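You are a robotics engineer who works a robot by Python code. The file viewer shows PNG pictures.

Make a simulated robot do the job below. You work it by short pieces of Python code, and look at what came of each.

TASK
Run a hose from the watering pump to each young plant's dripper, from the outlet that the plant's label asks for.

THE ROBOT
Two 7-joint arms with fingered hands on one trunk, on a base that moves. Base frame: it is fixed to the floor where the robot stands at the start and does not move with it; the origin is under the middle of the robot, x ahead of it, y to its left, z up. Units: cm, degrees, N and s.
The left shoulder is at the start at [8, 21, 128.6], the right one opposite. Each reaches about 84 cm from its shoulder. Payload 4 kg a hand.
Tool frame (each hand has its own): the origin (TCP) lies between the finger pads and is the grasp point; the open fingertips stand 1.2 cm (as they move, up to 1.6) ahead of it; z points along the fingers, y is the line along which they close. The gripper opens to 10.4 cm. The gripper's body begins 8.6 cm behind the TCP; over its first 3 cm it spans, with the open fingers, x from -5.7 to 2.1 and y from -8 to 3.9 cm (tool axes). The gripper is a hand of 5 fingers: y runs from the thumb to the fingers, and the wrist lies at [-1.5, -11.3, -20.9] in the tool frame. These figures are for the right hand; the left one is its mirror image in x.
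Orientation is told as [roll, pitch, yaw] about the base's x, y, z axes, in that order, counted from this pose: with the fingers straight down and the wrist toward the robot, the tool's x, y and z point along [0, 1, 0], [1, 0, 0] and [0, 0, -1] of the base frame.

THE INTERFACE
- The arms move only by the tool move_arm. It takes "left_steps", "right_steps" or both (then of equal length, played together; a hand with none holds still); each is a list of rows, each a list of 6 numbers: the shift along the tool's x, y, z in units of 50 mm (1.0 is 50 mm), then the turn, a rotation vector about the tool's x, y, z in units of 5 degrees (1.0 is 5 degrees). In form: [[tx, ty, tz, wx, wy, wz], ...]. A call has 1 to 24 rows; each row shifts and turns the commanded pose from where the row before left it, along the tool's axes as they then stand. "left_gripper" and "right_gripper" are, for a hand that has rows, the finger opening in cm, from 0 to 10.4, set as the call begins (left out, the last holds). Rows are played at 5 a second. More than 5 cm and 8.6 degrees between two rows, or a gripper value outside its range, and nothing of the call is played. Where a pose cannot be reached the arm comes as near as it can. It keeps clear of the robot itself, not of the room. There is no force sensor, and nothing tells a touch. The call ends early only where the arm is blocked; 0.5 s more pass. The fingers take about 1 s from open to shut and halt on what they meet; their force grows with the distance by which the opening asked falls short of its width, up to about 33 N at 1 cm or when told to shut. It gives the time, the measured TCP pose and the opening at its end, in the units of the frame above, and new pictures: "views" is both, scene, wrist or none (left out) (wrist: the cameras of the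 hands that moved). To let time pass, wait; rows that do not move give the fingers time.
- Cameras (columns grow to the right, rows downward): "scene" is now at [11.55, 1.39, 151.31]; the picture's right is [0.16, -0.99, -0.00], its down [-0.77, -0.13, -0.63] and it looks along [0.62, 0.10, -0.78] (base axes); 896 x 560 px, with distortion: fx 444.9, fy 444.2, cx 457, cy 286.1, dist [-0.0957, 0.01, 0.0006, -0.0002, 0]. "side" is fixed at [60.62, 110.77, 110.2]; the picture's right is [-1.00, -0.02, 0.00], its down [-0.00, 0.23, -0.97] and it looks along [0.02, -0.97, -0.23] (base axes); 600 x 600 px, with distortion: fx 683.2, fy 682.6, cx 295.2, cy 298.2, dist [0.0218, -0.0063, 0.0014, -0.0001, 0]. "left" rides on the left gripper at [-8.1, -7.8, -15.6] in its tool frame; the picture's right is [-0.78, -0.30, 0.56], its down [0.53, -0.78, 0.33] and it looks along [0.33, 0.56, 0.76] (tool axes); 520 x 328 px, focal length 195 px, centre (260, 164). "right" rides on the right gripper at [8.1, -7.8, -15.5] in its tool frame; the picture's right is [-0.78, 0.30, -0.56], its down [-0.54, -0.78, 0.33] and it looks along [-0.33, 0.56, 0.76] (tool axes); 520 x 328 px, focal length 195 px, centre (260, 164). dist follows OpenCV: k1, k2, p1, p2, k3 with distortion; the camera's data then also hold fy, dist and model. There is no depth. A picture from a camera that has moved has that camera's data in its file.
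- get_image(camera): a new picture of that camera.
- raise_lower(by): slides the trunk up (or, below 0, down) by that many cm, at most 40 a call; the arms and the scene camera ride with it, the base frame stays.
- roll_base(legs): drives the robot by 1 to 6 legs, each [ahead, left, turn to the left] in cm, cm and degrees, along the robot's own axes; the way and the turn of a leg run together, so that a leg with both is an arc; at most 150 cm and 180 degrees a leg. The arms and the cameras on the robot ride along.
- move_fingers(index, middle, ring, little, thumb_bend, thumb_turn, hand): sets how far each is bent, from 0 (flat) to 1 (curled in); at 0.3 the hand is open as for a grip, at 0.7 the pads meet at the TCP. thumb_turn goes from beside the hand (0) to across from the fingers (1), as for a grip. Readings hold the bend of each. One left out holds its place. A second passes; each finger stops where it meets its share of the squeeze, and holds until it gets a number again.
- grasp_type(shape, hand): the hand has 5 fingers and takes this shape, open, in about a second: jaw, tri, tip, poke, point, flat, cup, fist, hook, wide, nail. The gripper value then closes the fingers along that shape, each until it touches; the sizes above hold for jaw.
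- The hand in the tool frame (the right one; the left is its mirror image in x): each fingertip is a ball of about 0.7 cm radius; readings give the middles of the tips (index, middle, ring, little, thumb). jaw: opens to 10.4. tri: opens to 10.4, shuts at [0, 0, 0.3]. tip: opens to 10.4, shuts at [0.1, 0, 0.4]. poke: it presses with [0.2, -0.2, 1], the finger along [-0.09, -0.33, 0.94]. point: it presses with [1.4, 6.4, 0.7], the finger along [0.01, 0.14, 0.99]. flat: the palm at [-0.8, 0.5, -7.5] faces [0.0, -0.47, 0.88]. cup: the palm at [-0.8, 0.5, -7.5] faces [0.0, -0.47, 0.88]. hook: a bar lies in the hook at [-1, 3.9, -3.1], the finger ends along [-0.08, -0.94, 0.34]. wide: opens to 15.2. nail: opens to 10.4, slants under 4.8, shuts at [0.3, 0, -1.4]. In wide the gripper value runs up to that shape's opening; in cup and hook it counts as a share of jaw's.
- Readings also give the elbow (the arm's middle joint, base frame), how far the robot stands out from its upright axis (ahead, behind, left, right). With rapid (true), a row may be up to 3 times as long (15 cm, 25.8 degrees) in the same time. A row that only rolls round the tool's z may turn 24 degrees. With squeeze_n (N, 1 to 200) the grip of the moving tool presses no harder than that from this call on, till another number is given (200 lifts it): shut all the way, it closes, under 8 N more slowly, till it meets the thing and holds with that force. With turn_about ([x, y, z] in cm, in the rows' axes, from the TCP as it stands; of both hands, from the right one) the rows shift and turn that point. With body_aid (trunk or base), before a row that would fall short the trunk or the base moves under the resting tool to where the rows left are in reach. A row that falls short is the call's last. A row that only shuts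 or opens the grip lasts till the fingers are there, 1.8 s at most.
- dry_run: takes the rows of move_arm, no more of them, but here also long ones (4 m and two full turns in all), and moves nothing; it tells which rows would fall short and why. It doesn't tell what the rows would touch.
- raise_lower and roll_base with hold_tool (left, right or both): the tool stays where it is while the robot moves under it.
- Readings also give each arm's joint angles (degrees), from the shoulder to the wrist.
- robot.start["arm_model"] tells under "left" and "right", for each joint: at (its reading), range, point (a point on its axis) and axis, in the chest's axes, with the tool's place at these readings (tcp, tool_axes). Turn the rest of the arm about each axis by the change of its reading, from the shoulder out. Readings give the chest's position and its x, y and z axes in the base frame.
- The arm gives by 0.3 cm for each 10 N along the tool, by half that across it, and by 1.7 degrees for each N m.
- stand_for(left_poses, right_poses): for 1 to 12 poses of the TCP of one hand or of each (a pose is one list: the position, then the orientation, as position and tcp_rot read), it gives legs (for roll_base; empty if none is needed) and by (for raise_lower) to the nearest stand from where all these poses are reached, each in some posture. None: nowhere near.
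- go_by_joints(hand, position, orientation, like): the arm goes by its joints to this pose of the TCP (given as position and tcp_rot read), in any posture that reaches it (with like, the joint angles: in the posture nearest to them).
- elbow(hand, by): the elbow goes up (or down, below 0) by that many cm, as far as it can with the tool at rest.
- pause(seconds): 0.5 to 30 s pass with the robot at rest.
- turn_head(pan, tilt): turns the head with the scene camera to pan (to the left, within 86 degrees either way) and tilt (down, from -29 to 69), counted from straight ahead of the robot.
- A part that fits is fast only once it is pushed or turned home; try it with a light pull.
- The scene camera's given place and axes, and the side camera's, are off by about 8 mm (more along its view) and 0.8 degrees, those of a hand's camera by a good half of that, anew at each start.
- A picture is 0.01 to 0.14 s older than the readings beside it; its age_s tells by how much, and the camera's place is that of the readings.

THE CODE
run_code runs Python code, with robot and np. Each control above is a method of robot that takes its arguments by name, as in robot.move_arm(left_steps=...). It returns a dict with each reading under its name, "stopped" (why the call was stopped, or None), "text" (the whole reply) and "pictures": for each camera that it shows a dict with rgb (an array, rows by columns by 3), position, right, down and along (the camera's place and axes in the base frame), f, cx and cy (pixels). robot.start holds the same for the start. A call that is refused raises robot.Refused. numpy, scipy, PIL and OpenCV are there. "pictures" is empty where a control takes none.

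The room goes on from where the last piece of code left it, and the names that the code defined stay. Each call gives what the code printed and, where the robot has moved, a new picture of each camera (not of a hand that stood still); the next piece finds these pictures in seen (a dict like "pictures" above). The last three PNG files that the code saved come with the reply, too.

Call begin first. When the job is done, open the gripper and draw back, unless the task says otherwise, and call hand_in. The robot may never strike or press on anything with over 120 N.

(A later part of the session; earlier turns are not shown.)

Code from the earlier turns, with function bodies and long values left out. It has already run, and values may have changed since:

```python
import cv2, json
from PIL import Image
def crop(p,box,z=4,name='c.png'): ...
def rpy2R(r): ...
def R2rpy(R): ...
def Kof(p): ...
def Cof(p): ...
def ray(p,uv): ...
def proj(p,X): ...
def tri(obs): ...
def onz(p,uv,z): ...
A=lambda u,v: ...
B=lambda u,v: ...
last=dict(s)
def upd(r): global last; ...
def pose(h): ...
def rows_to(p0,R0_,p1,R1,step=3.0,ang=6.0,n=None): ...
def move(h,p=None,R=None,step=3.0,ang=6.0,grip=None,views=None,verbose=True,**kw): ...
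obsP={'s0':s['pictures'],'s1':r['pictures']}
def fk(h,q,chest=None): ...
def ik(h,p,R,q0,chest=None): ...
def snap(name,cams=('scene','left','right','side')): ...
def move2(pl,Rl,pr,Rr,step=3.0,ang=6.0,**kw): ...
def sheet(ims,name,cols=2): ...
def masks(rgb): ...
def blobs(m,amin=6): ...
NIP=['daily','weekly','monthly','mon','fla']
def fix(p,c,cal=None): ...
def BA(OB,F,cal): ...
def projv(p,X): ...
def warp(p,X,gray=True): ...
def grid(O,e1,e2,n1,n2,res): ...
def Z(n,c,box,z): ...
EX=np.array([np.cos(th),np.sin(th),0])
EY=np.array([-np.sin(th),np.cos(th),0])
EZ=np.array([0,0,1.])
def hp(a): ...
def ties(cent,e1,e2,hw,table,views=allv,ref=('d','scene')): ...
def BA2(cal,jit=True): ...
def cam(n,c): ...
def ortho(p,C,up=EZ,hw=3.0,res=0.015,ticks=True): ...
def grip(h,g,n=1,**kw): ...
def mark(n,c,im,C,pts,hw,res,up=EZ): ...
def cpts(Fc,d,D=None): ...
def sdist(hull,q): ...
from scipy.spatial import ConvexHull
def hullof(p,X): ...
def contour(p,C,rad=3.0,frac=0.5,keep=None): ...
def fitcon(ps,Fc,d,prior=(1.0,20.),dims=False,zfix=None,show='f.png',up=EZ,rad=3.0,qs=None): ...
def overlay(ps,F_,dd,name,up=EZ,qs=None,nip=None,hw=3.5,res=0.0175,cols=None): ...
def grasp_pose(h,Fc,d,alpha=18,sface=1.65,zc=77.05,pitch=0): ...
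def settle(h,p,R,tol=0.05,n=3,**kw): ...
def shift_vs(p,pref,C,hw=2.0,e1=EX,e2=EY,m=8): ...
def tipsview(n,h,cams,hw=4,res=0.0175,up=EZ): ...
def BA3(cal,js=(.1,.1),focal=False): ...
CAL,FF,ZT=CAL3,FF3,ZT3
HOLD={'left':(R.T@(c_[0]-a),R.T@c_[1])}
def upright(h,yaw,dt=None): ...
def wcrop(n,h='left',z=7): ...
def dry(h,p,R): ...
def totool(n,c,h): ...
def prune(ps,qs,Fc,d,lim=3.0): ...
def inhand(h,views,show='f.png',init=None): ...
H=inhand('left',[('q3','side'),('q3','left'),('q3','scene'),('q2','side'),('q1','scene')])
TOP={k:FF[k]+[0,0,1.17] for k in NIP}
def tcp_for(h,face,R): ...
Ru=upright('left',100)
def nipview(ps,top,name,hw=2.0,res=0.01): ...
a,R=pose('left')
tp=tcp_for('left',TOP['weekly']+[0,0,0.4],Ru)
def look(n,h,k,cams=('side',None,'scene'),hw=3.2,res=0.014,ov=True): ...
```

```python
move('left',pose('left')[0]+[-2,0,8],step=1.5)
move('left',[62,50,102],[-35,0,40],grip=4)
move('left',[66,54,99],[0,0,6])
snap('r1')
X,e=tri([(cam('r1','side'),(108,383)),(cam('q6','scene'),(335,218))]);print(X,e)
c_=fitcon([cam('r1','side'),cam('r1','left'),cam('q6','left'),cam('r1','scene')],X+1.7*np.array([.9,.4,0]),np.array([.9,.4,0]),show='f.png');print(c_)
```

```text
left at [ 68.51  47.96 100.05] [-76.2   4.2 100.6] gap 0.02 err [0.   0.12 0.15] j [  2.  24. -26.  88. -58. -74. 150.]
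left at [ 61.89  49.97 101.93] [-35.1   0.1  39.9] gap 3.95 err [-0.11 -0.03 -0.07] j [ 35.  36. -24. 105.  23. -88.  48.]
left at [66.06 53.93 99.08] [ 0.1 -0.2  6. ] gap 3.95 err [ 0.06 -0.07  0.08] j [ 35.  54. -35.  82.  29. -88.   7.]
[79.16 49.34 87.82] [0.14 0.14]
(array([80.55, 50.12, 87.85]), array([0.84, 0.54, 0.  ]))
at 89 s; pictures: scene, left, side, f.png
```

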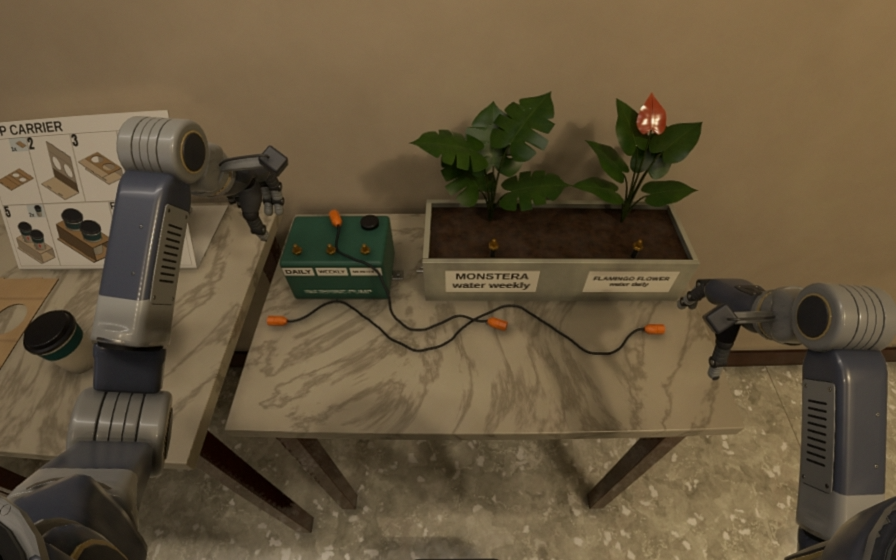

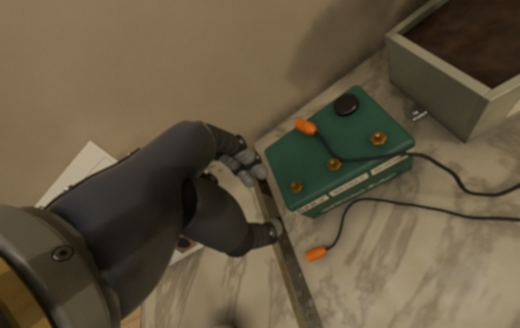

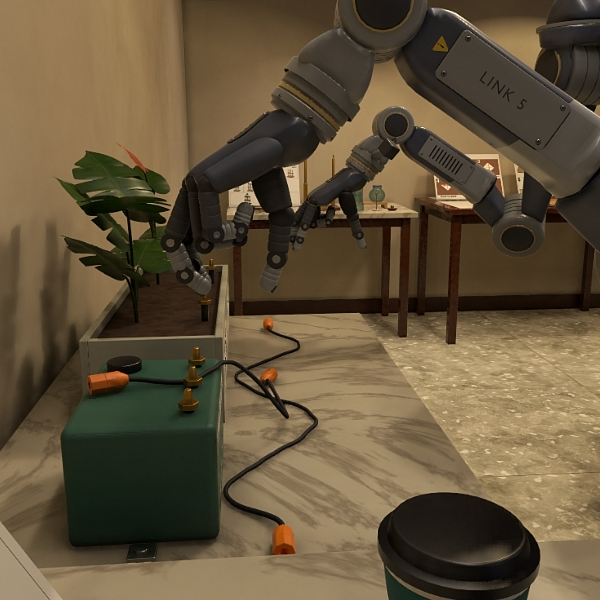

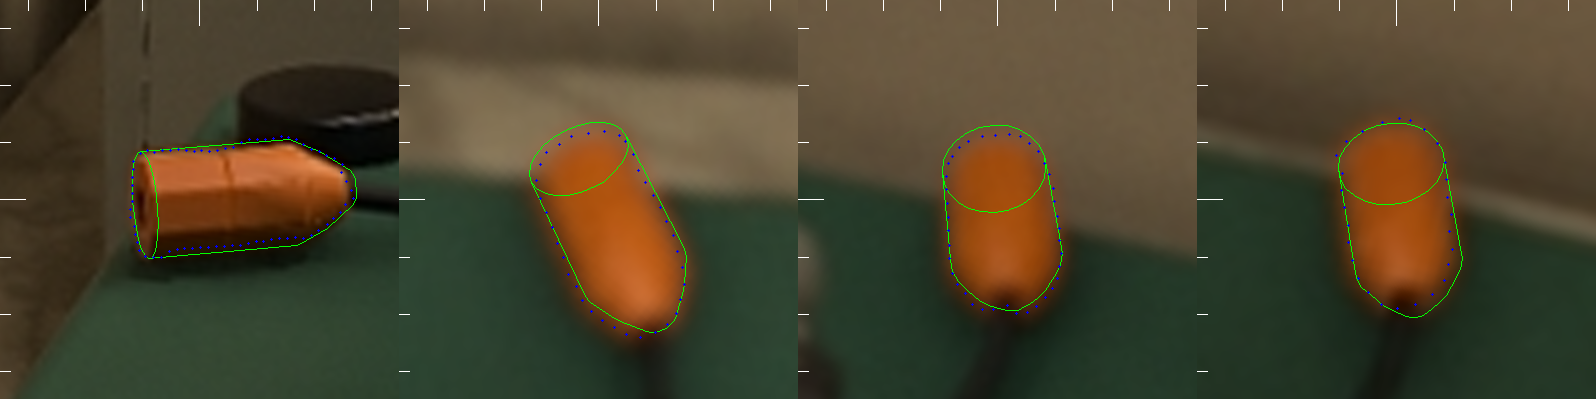

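```python
S1=c_
print('card',tri([(cam('a','scene'),(168,112)),(cam('q4','left'),(304,-1))]),onz(cam('a','scene'),(195,267),83.7),tri([(cam('a','scene'),(168,112)),(cam('q3','left'),(386,120))]))
gp,gR=grasp_pose('left',S1[0],S1[1],alpha=0,zc=87.85,pitch=-2);print(gp,R2rpy(gR))
q,e=ik('left',gp,gR,last['left_joint angles']);print(np.round(q),e,fk('left',q)[2][[3,5]]);dry('left',gp+[0,0,3],gR)
for yaw in(30,40,85,96):
  for q0 in([5,20,-20,80,110,60,0],[5,20,-20,80,-65,-60,165]):
    Ri=rpy2R([-90,0,yaw]);q,e=ik('left',np.array([70.8,48,90]),Ri,q0);print(yaw,np.round(q),round(e,2),fk('left',q)[2][[3,5]].round(0).tolist())
```

```text
card (array([ 70.26,  70.51, 108.74]), array([5.78, 5.78])) [68.   75.15 83.7 ] (array([ 85.14,  79.06, 106.21]), array([0.15, 0.15]))
[79.15 49.24 88.2 ] [  0.    -2.   -57.56]
[ 12.  78. -12.   2.  52. -66. -86.] 3.0060313960486993 [[ 41.06  49.92 112.4 ]
 [ 69.69  58.45 108.97]]
left hand would fall short: row 10, 11 (row 10: joint 4 at its end (1 is at the shoulder); short by 1.2 cm and 4.0 degrees; no clear posture reaches the last pose from here; it does with the base 10.0 cm ahead and 0.0 to the left; it does with the tool turned by [16.0, -25.0, 1.0] degrees about the base axes; with body_aid the robot looks for a place from which the rows are in reach)
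left fingertips at the last pose, as now bent (base frame): [[80.0, 46.6, 90.8], [81.4, 47.5, 90.8], [80.8, 51.4, 96.7], [81.6, 52.2, 97.3], [77.7, 51.7, 90.7]]
30 [ 35.  29. -24.  50. 115. -47. -18.] 0.0 [[23.0, 50.0, 93.0], [51.0, 60.0, 89.0]]
30 [ 36.  29. -27.  50. -63.  46. 161.] 0.0 [[23.0, 50.0, 94.0], [51.0, 60.0, 88.0]]
40 [ 31.  21. -20.  59. 113. -35. -19.] 0.0 [[21.0, 47.0, 92.0], [49.0, 57.0, 89.0]]
40 [ 33.  22. -23.  59. -65.  34. 161.] 0.0 [[20.0, 47.0, 92.0], [49.0, 57.0, 88.0]]
85 [ 11.  15. -28.  67.  87.  42.  14.] 0.0 [[19.0, 43.0, 91.0], [49.0, 39.0, 89.0]]
85 [-33.  15.  32.  75. -90. -28. 172.] 2.39 [[19.0, 37.0, 91.0], [49.0, 39.0, 92.0]]
96 [  3.  21. -28.  61.  94.  59.  12.] 0.0 [[23.0, 43.0, 92.0], [51.0, 35.0, 89.0]]
96 [-32.  19.  24.  71. -90. -45. 172.] 3.01 [[21.0, 36.0, 92.0], [51.0, 35.0, 93.0]]
at 89 s; pictures: scene, side
```

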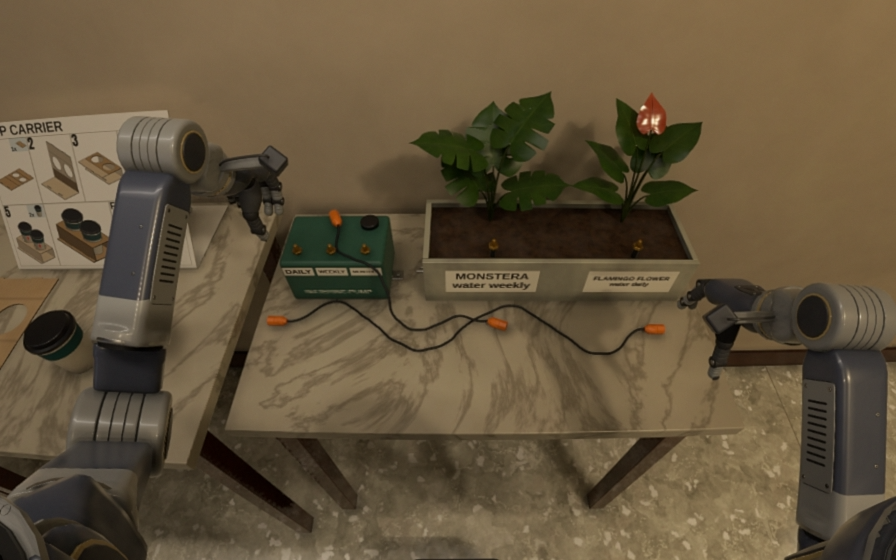

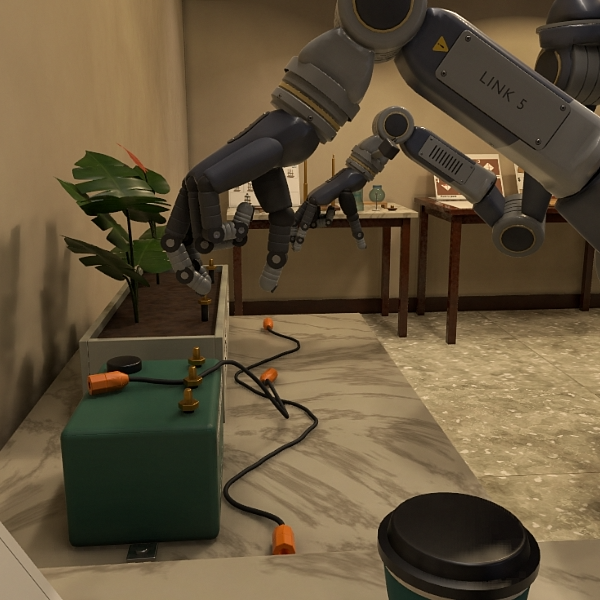

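```python
move('right',[50,-14,95],[0,0,6],grip=4)
r=upd(robot.roll_base(legs=[[8,1,0]]));print(last['robot x, y, heading'],last['left_position'],last['right_position'])
snap('r2')
def check(n,c,As=(52,57,62,67),Bs=range(-24,52,6),ref=('d','scene')):
    E=[shift_vs(cam(n,c),cam(*ref),a*EX+b*EY+ZT*EZ) for a in As for b in Bs];E=np.array([e for e in E if e is not None])
    print(n,c,len(E),np.median(E,0) if len(E) else None,E.std(0) if len(E) else None)
for c in('scene','left','right'):check('r2',c)
q,e=ik('left',gp,gR,last['left_joint angles']);print(np.round(q),e,fk('left',q)[2][[3,5]]);dry('left',gp+[0,0,3],gR)
```

```text
right at [ 49.99 -14.06  95.05] [-0.2  0.1  6. ] gap 4.54 err [-0.01 -0.06  0.05] j [ 91.  31. -57. 121.  43. -97.  -9.]
[15.94, 20.23, 6.1] [73.95, 55.93, 99.09] [57.69, -12.31, 95.1]
r2 scene 32 [-0.04 -0.01  0.  ] [0.07 0.04 0.  ]
r2 left 1 [-0.17 -0.04  0.  ] [0. 0. 0.]
r2 right 11 [-0.15  0.18  0.  ] [0.06 0.09 0.  ]
[ 19.  63. -23.  33.  57. -81. -73.] 0.003345811939293542 [[ 44.71  54.19 105.13]
 [ 73.95  60.22 108.72]]
every row is in reach
left fingertips at the last pose, as now bent (base frame): [[80.0, 46.4, 90.8], [81.4, 47.3, 90.8], [80.8, 51.2, 96.7], [81.7, 52.0, 97.3], [77.7, 51.5, 90.7]]
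at 92 s; pictures: scene, right, left, side
```

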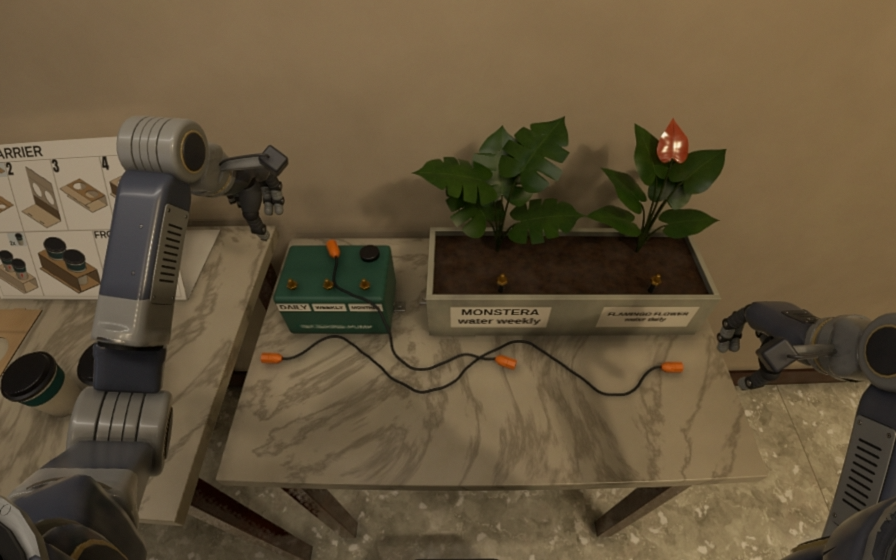

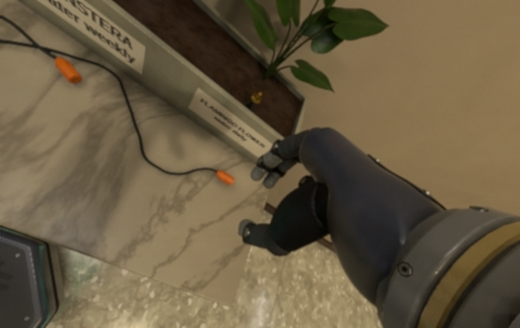

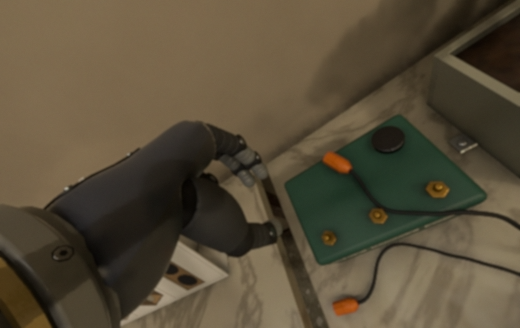

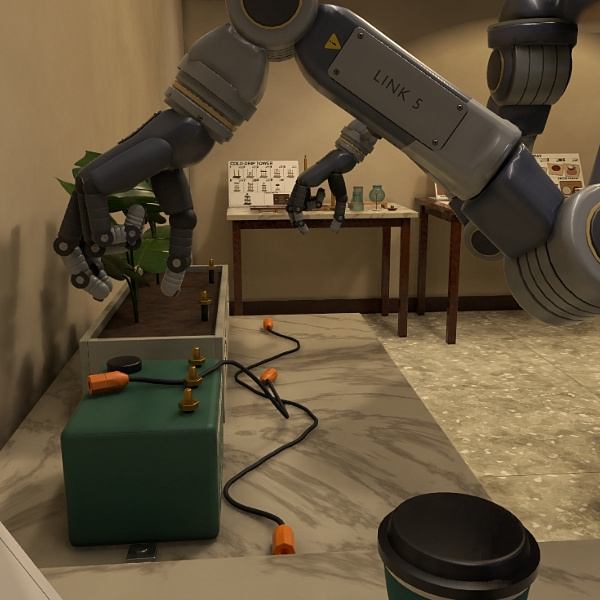

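```python
move('left',gp+[-1,0,6],gR,step=2,grip=3.4);move('left',gp+[0,0,2.2],gR,step=1)
snap('r3')
c_=fitcon([cam('r3','side'),cam('r3','left'),cam('r2','left'),cam('r2','scene')],*S1,show='f.png');print(c_)
sheet(tipsview('r3','left',['side','left']),'a.png')
```

```text
left at [78.31 49.17 93.97] [ -0.1  -1.9 -57.7] gap 3.55 err [ 0.16 -0.07 -0.23] j [ 24.  66. -31.  42.  64. -86. -64.]
left at [78.96 49.14 90.5 ] [  0.2  -2.1 -57.6] gap 3.55 err [-0.19 -0.1   0.1 ] j [ 22.  64. -31.  37.  64. -81. -69.]
(array([80.52, 50.09, 87.86]), array([0.85, 0.53, 0.03]))
at 96 s; pictures: scene, left, side, f.png, a.png
```

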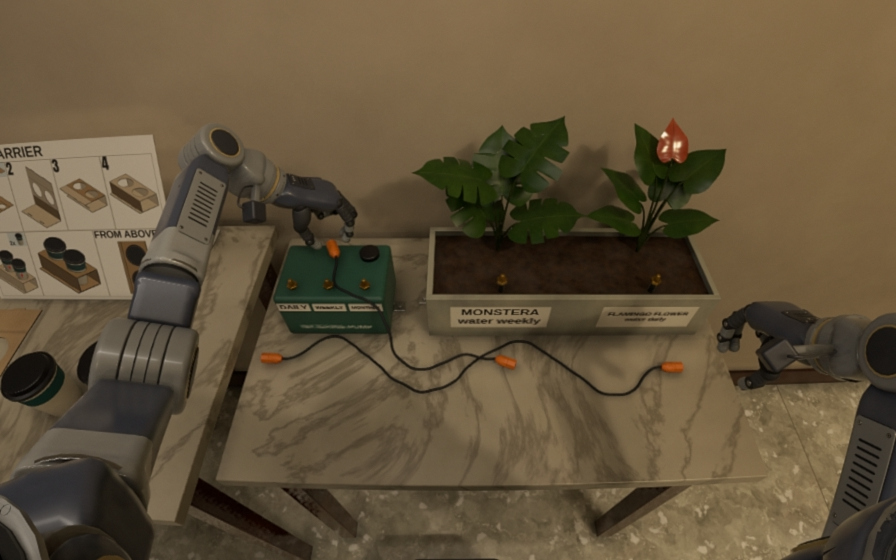

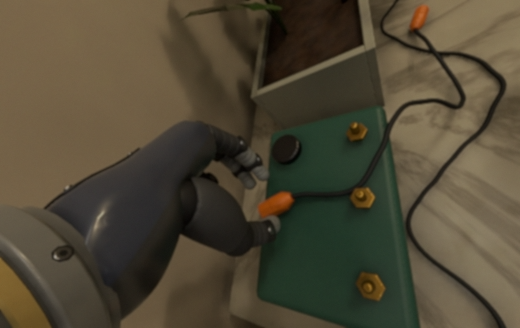

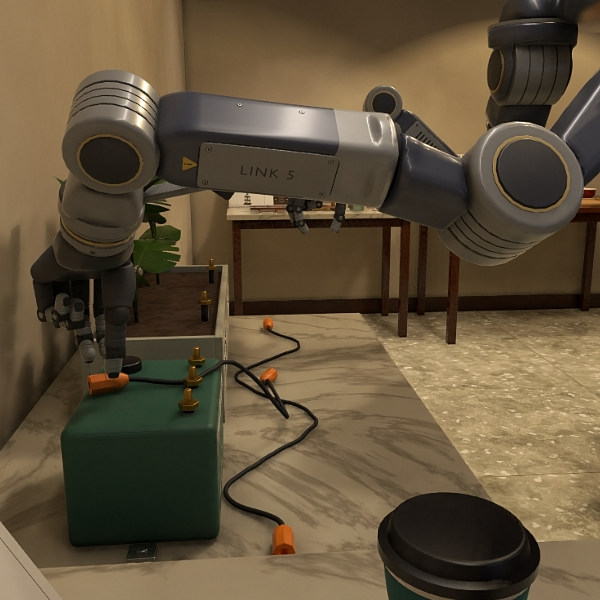

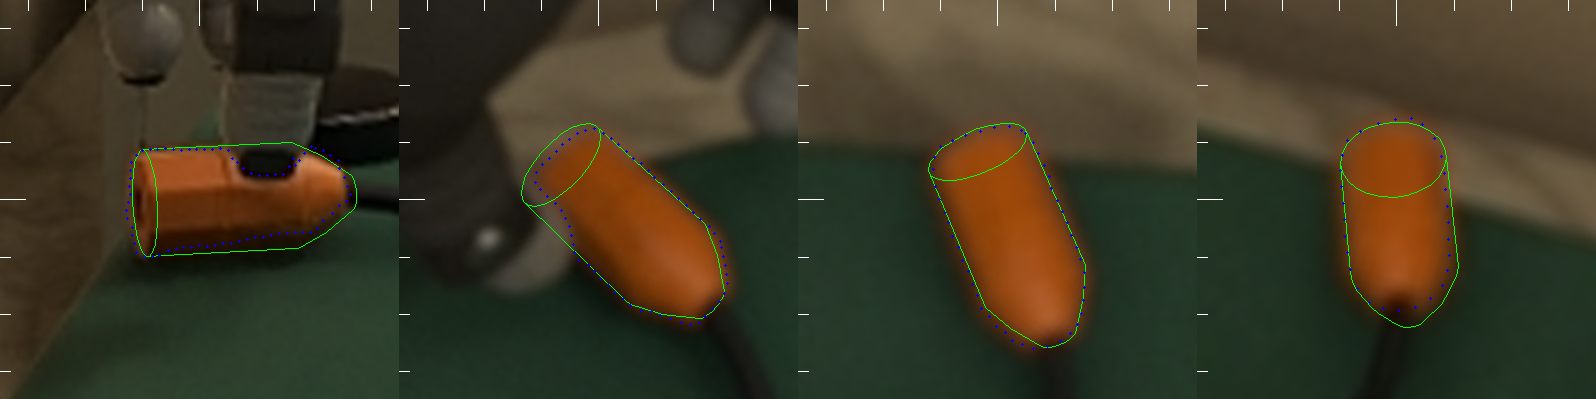

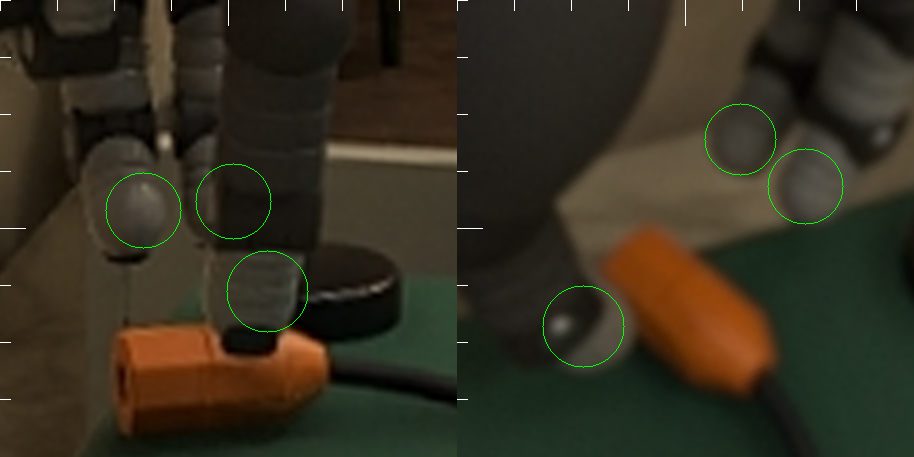

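```python
def rel(h,dp,step=0.5,dR=None,verbose=True,extra=0,**kw):
    a,R=pose(h);R1=R if dR is None else dR@R
    rows=rows_to(a,R,a+np.array(dp,float),R1,step,4)+[[0.]*6]*extra
    r=upd(robot.move_arm(**{h+'_steps':rows},**kw))
    if verbose: print(h,'moved',pose(h)[0]-a,'at',pose(h)[0],np.array(last[h+'_tcp_rot']),'gap',last[h+'_finger_gap'],np.array(last[h+'_fingertips'])[[0,1,4]].tolist(),'t',last['t'])
    return r
rel('left',[-0.12,0.0,-1.8],0.6)
rel('left',[0,0,-0.35]);rel('left',[0,0,-0.25])
snap('r4',('left','side'));ims=tipsview('r4','left',['side','left']);sheet(ims,'a.png')
```

```text
left moved [-0.03  0.12 -1.66] at [78.93 49.26 88.84] [  0.2  -2.1 -57.6] gap 3.55 [[-0.76, 2.37, 0.34], [0.91, 2.42, 0.4], [-0.01, -2.48, 0.29]] t 97.5
left moved [-0.06  0.01 -0.57] at [78.87 49.27 88.27] [  0.2  -2.1 -57.6] gap 3.55 [[-0.76, 2.37, 0.34], [0.91, 2.42, 0.4], [-0.01, -2.48, 0.29]] t 98.0
left moved [ 0.12 -0.16  0.07] at [78.99 49.11 88.34] [  0.2  -2.1 -57.5] gap 3.58 [[-0.76, 2.37, 0.34], [0.91, 2.42, 0.4], [-0.01, -2.48, 0.29]] t 98.5
at 99 s; pictures: scene, left, side, a.png
```

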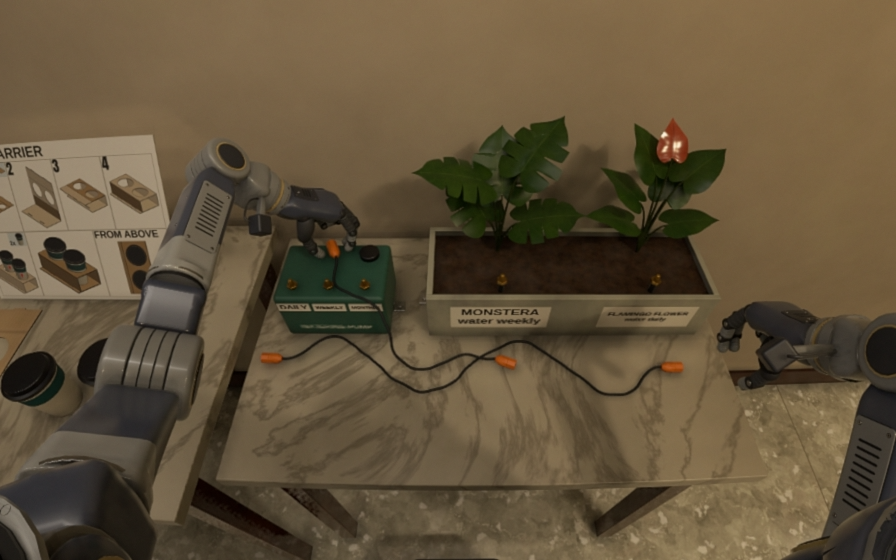

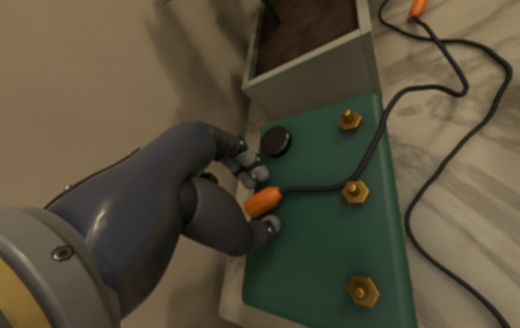

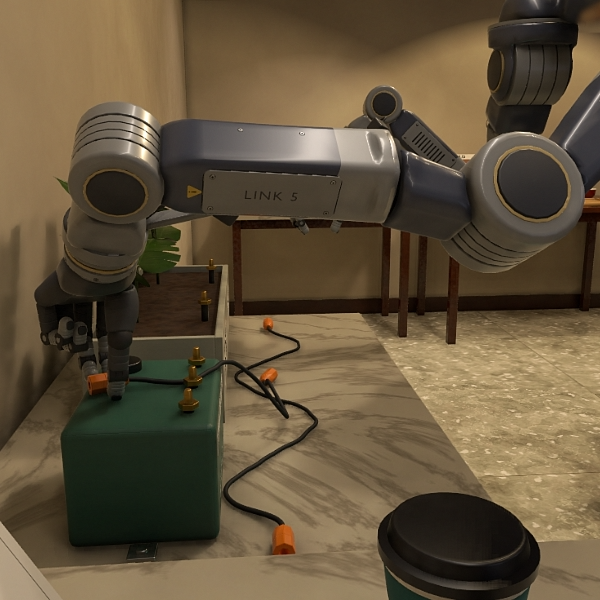

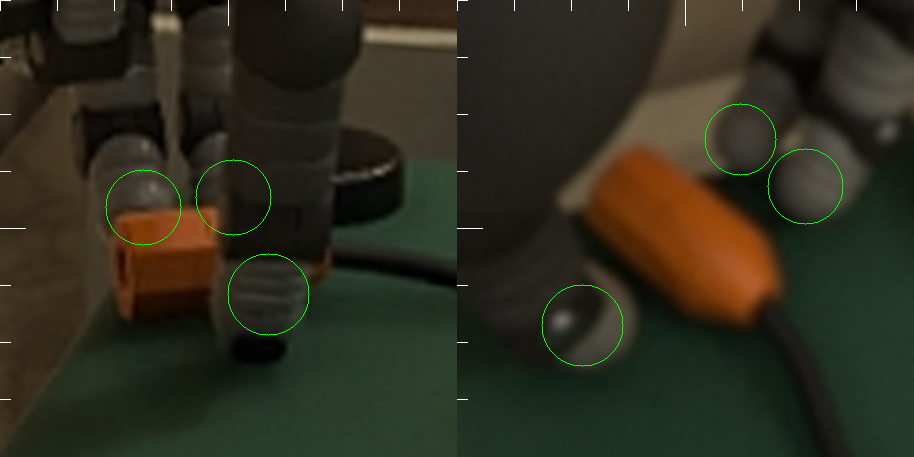

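```python
def flow(n1,n2,c,X,hw=9):
    p1,p2=cam(n1,c),cam(n2,c);u=np.round(projv(p1,np.array(X,float)[None])[0]).astype(int)
    g=lambda p:cv2.resize(cv2.cvtColor(p['rgb'],cv2.COLOR_RGB2GRAY)[u[1]-hw-14:u[1]+hw+14,u[0]-hw-14:u[0]+hw+14].astype(np.float32),None,fx=5,fy=5,interpolation=cv2.INTER_CUBIC)
    a,b=g(p1),g(p2);sc=cv2.matchTemplate(b,a[70:-70,70:-70],cv2.TM_CCOEFF_NORMED);i,j=np.unravel_index(sc.argmax(),sc.shape)
    k=((np.array(X)-p1['position'])@p1['along'])/p1['f'];return np.array([j-70,i-70])/5*k,round(float(sc.max()),2)
rel('left',[0,0,-0.2]);snap('r5',('left','side'))
a,R=pose('left');print('thumb',flow('r4','r5','side',a+R@[0,-2.5,0.2]),'palm',flow('r4','r5','side',a+R@[0,-6,-12]))
```

```text
left moved [ 0.01  0.05 -0.02] at [79.   49.16 88.32] [  0.4  -2.  -57.5] gap 3.58 [[-0.76, 2.37, 0.34], [0.91, 2.42, 0.4], [-0.01, -2.48, 0.29]] t 98.9
thumb (array([0.  , 0.02]), 0.96) palm (array([0., 0.]), 0.96)
at 99 s; pictures: scene, side
```

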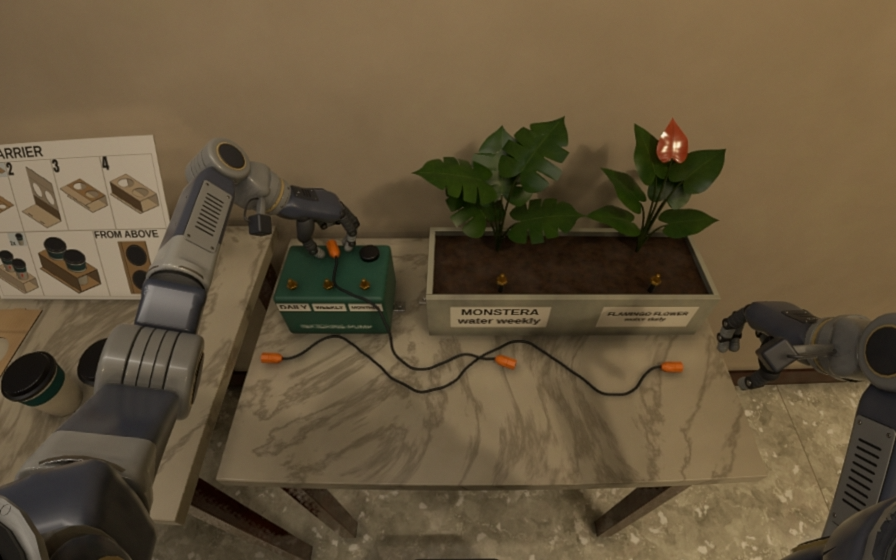

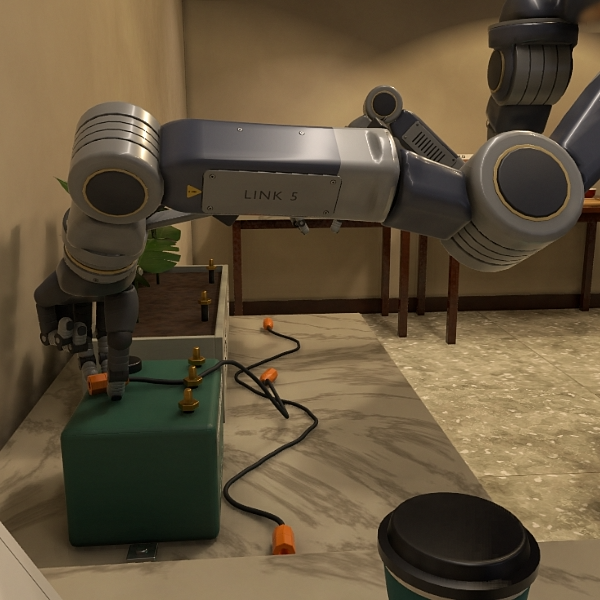

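```python
rel('left',[0,0,0.2])
grip('left',0,6,squeeze_n=9)
snap('r6',('left','side'));ims=tipsview('r6','left',['side','left'])
rel('left',[0,0,1.8],0.6)
snap('r7');ims+=tipsview('r7','left',['side','left']);sheet(ims,'a.png')
H=inhand('left',[('r7','side'),('r7','left'),('r7','scene')],init=(np.array([1.65,0,.4]),np.array([1,0,0.])))
```

```text
left moved [0.02 0.   0.  ] at [79.02 49.16 88.32] [  0.4  -2.  -57.5] gap 3.58 [[-0.76, 2.37, 0.34], [0.91, 2.42, 0.4], [-0.01, -2.48, 0.29]] t 99.2
gap 1.41 tips [[-0.91, 1.2, 0.44], [0.86, 1.25, 0.37], [-0.03, -1.67, 0.29]] [0.66, 0.66, 1.0, 1.0, 0.63, 1.0]
left moved [-0.1  -0.18  1.69] at [78.98 49.16 89.92] [  0.3  -2.1 -57.6] gap 1.41 [[-0.91, 1.2, 0.44], [0.86, 1.25, 0.37], [-0.03, -1.67, 0.29]] t 103.4
in hand [ 1.76 -0.11  0.17] [ 0.99 -0.04 -0.14] tilt [-2.4  -7.98]
at 105 s; pictures: scene, left, side, a.png, f.png
```

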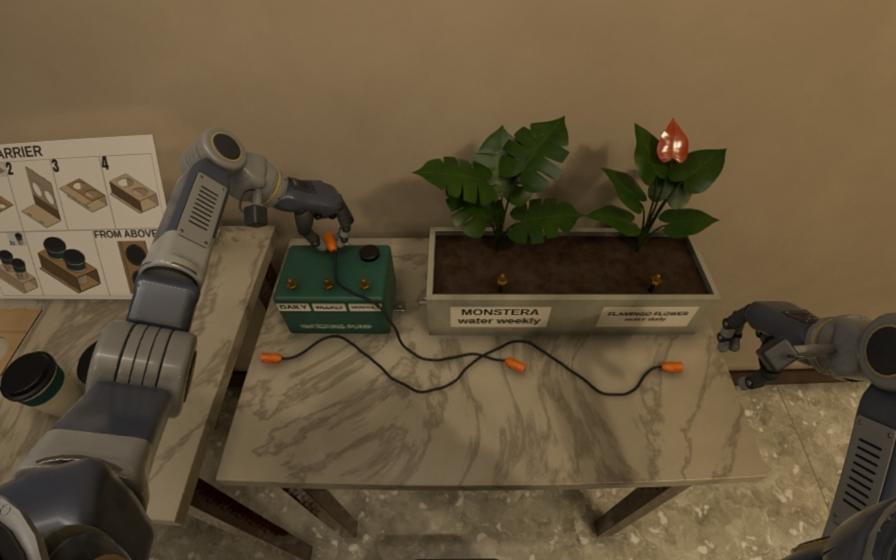

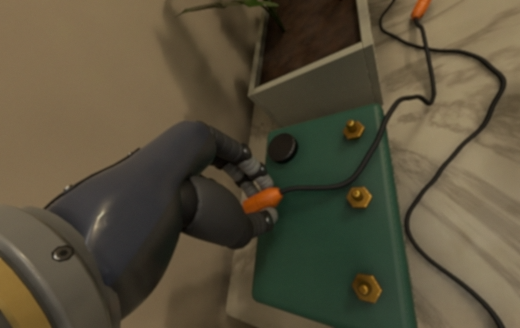

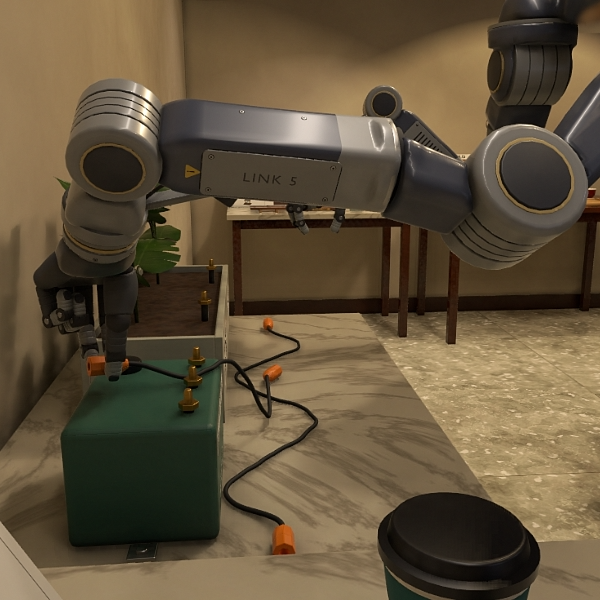

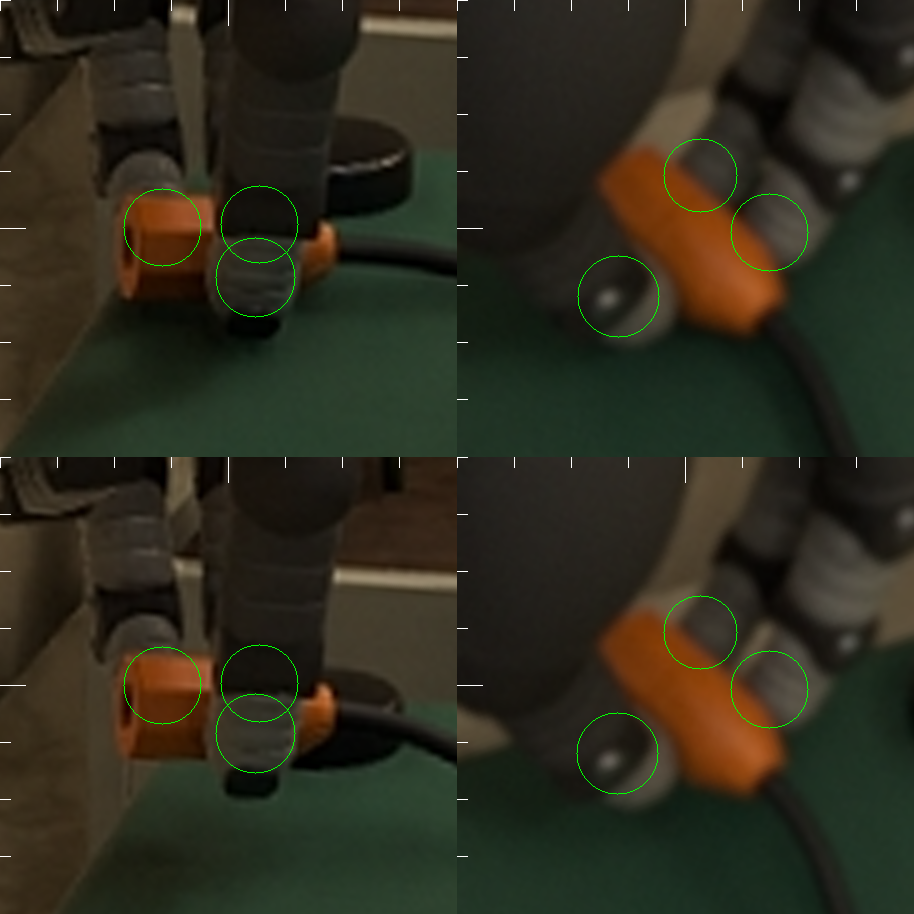

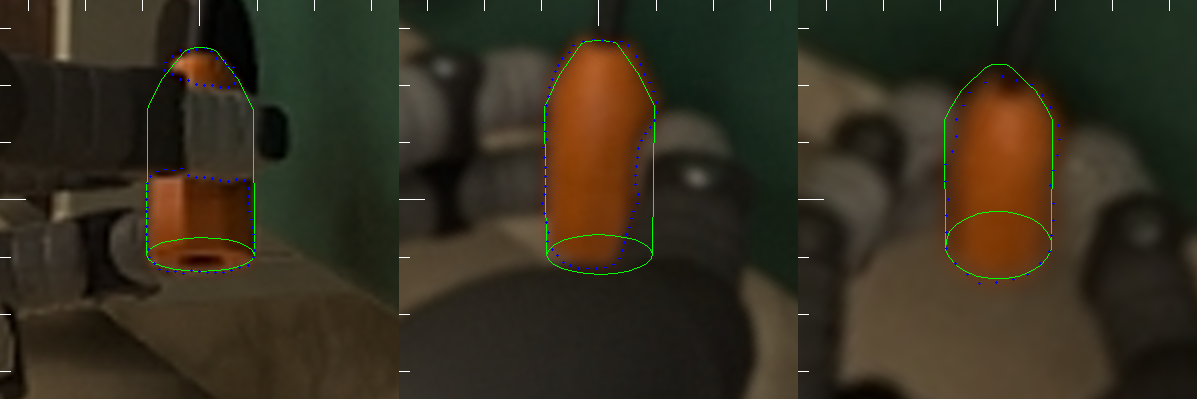

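```python
HOLD['left']=H
upd(robot.pause(seconds=10));snap('r8',('left','side'));print(last['left_finger_gap'],last['left_fingertips'])
sheet([wcrop(n) for n in('r6','r7','r8')],'a.png',3)
Ru=upright('left',90);print(R2rpy(Ru))
q1,e=ik('left',np.array([64,44,97.]),rpy2R([-45,0,10]),[25,25,-25,90,70,-70,-10]);print(np.round(q1),e)
q2,e=ik('left',np.array([64,46,96.]),Ru,[5,10,-25,90,95,55,5]);print(np.round(q2),e)
for t in np.linspace(0,1,9):
    p,R,J=fk('left',q1+(q2-q1)*t);print(p,R2rpy(R),J[3])
```

```text
1.18 [[-0.8, 1.18, 0.4], [0.8, 1.18, 0.37], [2.47, -0.43, -6.55], [3.72, -0.55, -7.12], [-0.03, -1.67, 0.29]]
[-97.98  -2.4   90.38]
[ 37.  22. -18. 104.  51. -86.  17.] 0.0007641461033325418
[  1. -10. -22.  95.  73.  54.  14.] 0.0007898735050367796
[64. 44. 97.] [-45.  -0.  10.] [28.12 49.32 91.96]
[67.98 40.85 98.95] [-54.12  -9.    14.59] [27.06 47.54 91.37]
[ 70.79  38.71 101.02] [-64.38 -15.27  22.22] [25.74 45.96 90.94]
[ 72.51  37.8  102.67] [-75.09 -18.25  32.28] [24.19 44.62 90.64]
[ 73.16  38.07 103.46] [-84.93 -17.9   43.67] [22.45 43.55 90.49]
[ 72.74  39.33 103.12] [-92.57 -14.9   55.35] [20.57 42.78 90.49]
[ 71.14  41.29 101.6 ] [-97.25 -10.43  66.91] [18.58 42.31 90.64]
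[68.26 43.61 99.09] [-98.9   -5.84  78.5 ] [16.53 42.18 90.93]
[64. 46. 96.] [-97.98  -2.4   90.38] [14.49 42.37 91.36]
at 118 s; pictures: scene, side, a.png
```

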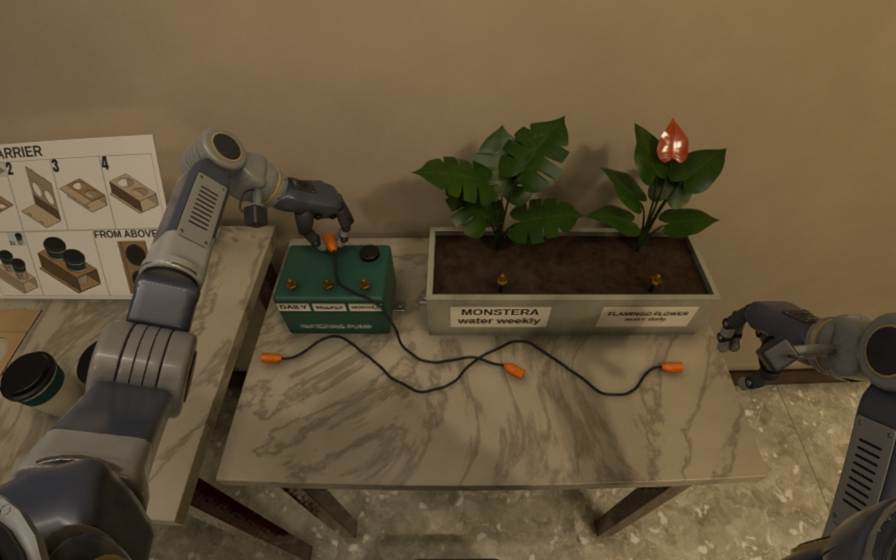

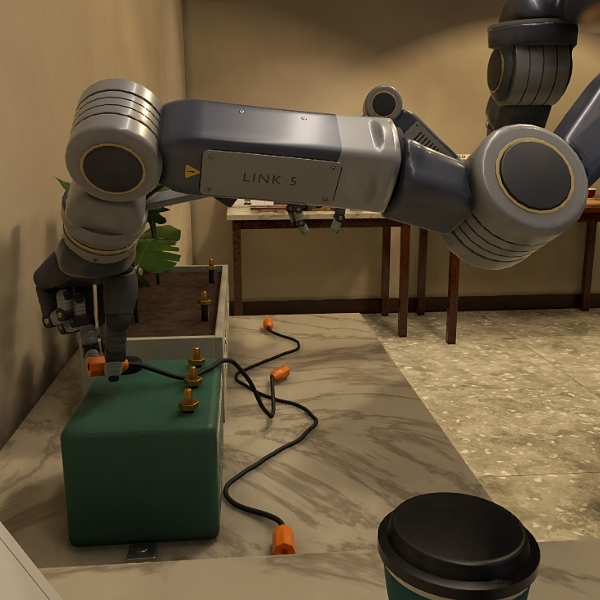

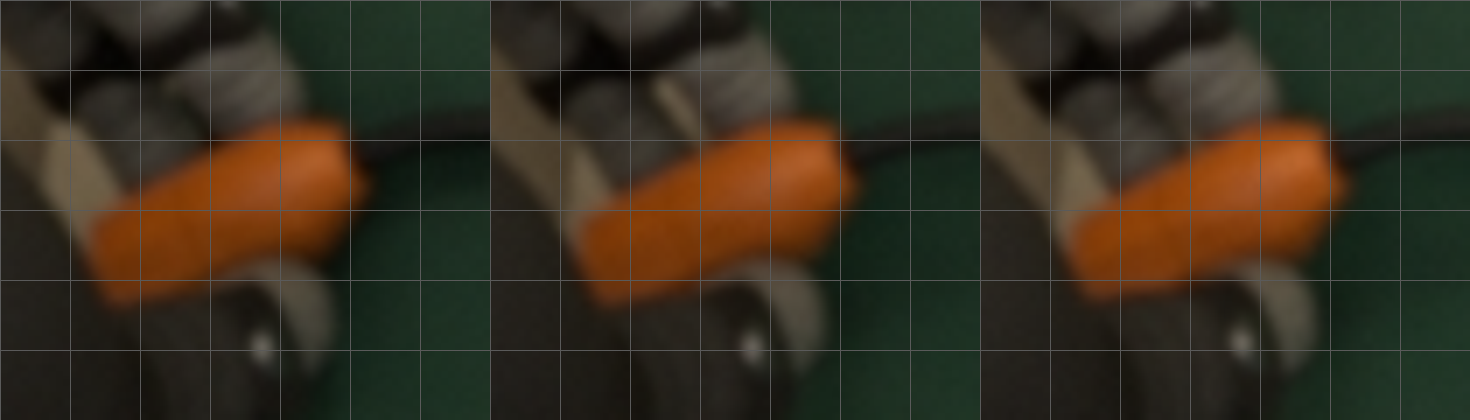

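```python
rel('left',[0,0,4.5],1.5)
move('left',[66,47,96],[-10,0,-10],step=2,ang=6)
move('left',[62,44,96],[-90,0,25],step=2,ang=6)
q1=np.array(last['left_joint angles'])
q2,e=ik('left',np.array([62,46,95.]),Ru,[5,-5,-25,90,85,55,5]);print(np.round(q2),e)
for t in np.linspace(0,1,5):
    p,R,J=fk('left',q1+(q2-q1)*t);print(p,R2rpy(R),J[3])
snap('r9',('left',));sheet([wcrop(n) for n in('r8','r9')],'a.png',3)
```

```text
left moved [-0.15  0.03  4.56] at [78.82 49.21 94.49] [  0.3  -2.1 -57.5] gap 1.18 [[-0.8, 1.18, 0.4], [0.8, 1.18, 0.37], [-0.03, -1.67, 0.29]] t 119.1
left at [66.1  46.88 96.05] [-10.3  -0.1  -9.9] gap 1.17 err [ 0.1  -0.12  0.05] j [ 38.  39. -34.  98.  40. -93.  -0.]
left at [62.05 43.98 95.91] [-89.7   0.   25.1] gap 1.18 err [ 0.05 -0.02 -0.09] j [ 45.  -3. -14.  96.  88. -65.   4.]
[  1. -14. -21.  96.  70.  54.  18.] 0.0006739043486029159
[61.8  44.03 96.  ] [-89.72  -0.02  25.11] [18.99 40.02 90.75]
[67.19 44.31 93.94] [-89.42   3.47  42.16] [17.45 39.68 90.95]
[68.98 44.96 92.64] [-89.03   3.44  58.96] [15.74 39.87 91.21]
[67.18 45.65 92.96] [-91.35   0.68  75.05] [14.02 40.65 91.54]
[62. 46. 95.] [-97.98  -2.4   90.38] [12.45 42.02 91.94]
at 125 s; pictures: scene, left, side, a.png
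```

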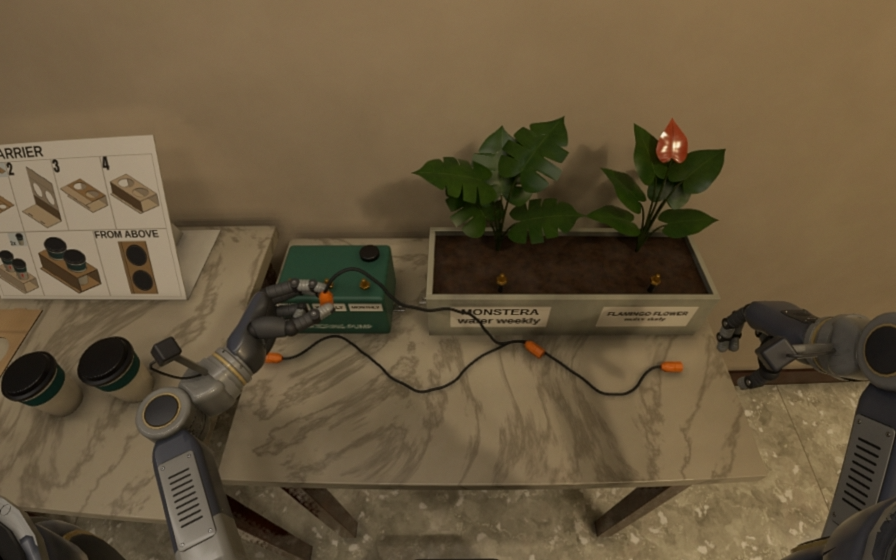

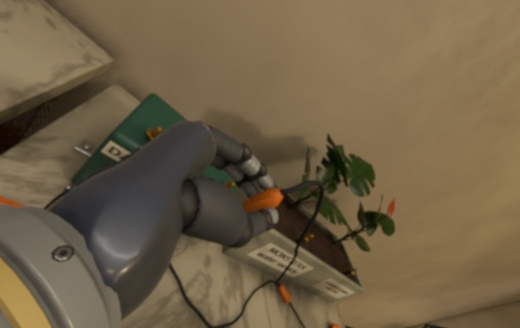

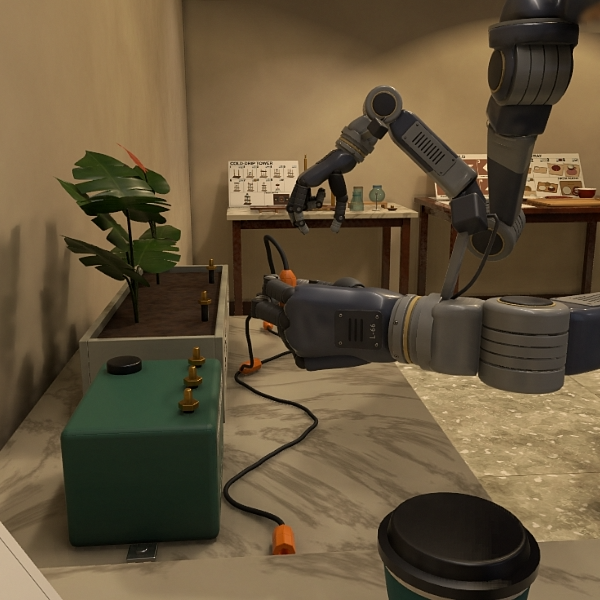

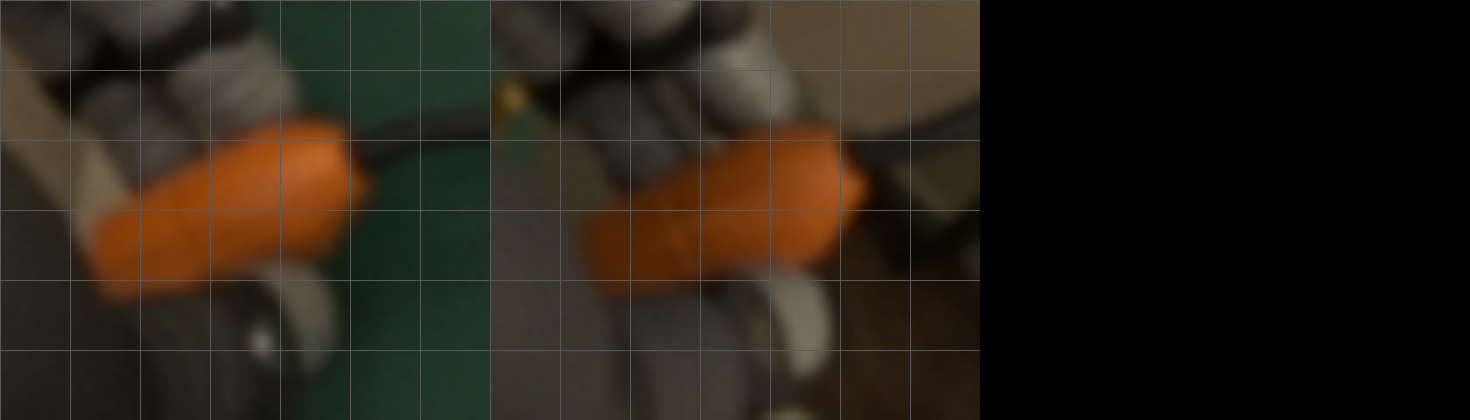

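```python
move('left',[60,45,99],[-90,0,30],step=2)
Ru=upright('left',95)
q2,e=ik('left',np.array([61,46,98.]),Ru,[5,-5,-25,90,85,55,5])
r=upd(robot.go_by_joints(hand='left',position=[61,46,98],orientation=R2rpy(Ru).tolist(),like=q2.tolist()));print(last['left_position'],last['left_tcp_rot'],last['left_joint angles'],last['t'])
move('left',tcp_for('left',TOP['weekly']-6*EX+[0,0,1.2],Ru),Ru,step=1.5);snap('r10')
H=inhand('left',[('r10','side'),('r10','left'),('r10','scene')])
sheet([wcrop(n) for n in('r8','r9','r10')],'a.png',3)
```

```text
left at [59.94 45.09 99.09] [-90.1   0.1  29.9] gap 1.18 err [-0.06  0.09  0.09] j [ 47.  -8. -11. 106.  85. -65.  10.]
Traceback (most recent call last):
  File "code41", line 5, in <module>
    r=upd(robot.go_by_joints(hand='left',position=[61,46,98],orientation=R2rpy(Ru).tolist(),like=q2.tolist()));print(last['left_position'],last['left_tcp_rot'],last['left_joint angles'],last['t'])
          ~~~~~~~~~~~~~~~~~~^^^^^^^^^^^^^^^^^^^^^^^^^^^^^^^^^^^^^^^^^^^^^^^^^^^^^^^^^^^^^^^^^^^^^^^^^^^^^^^^^
Refused: it found no way there; nothing moved
at 127 s; pictures: scene, left, side
```

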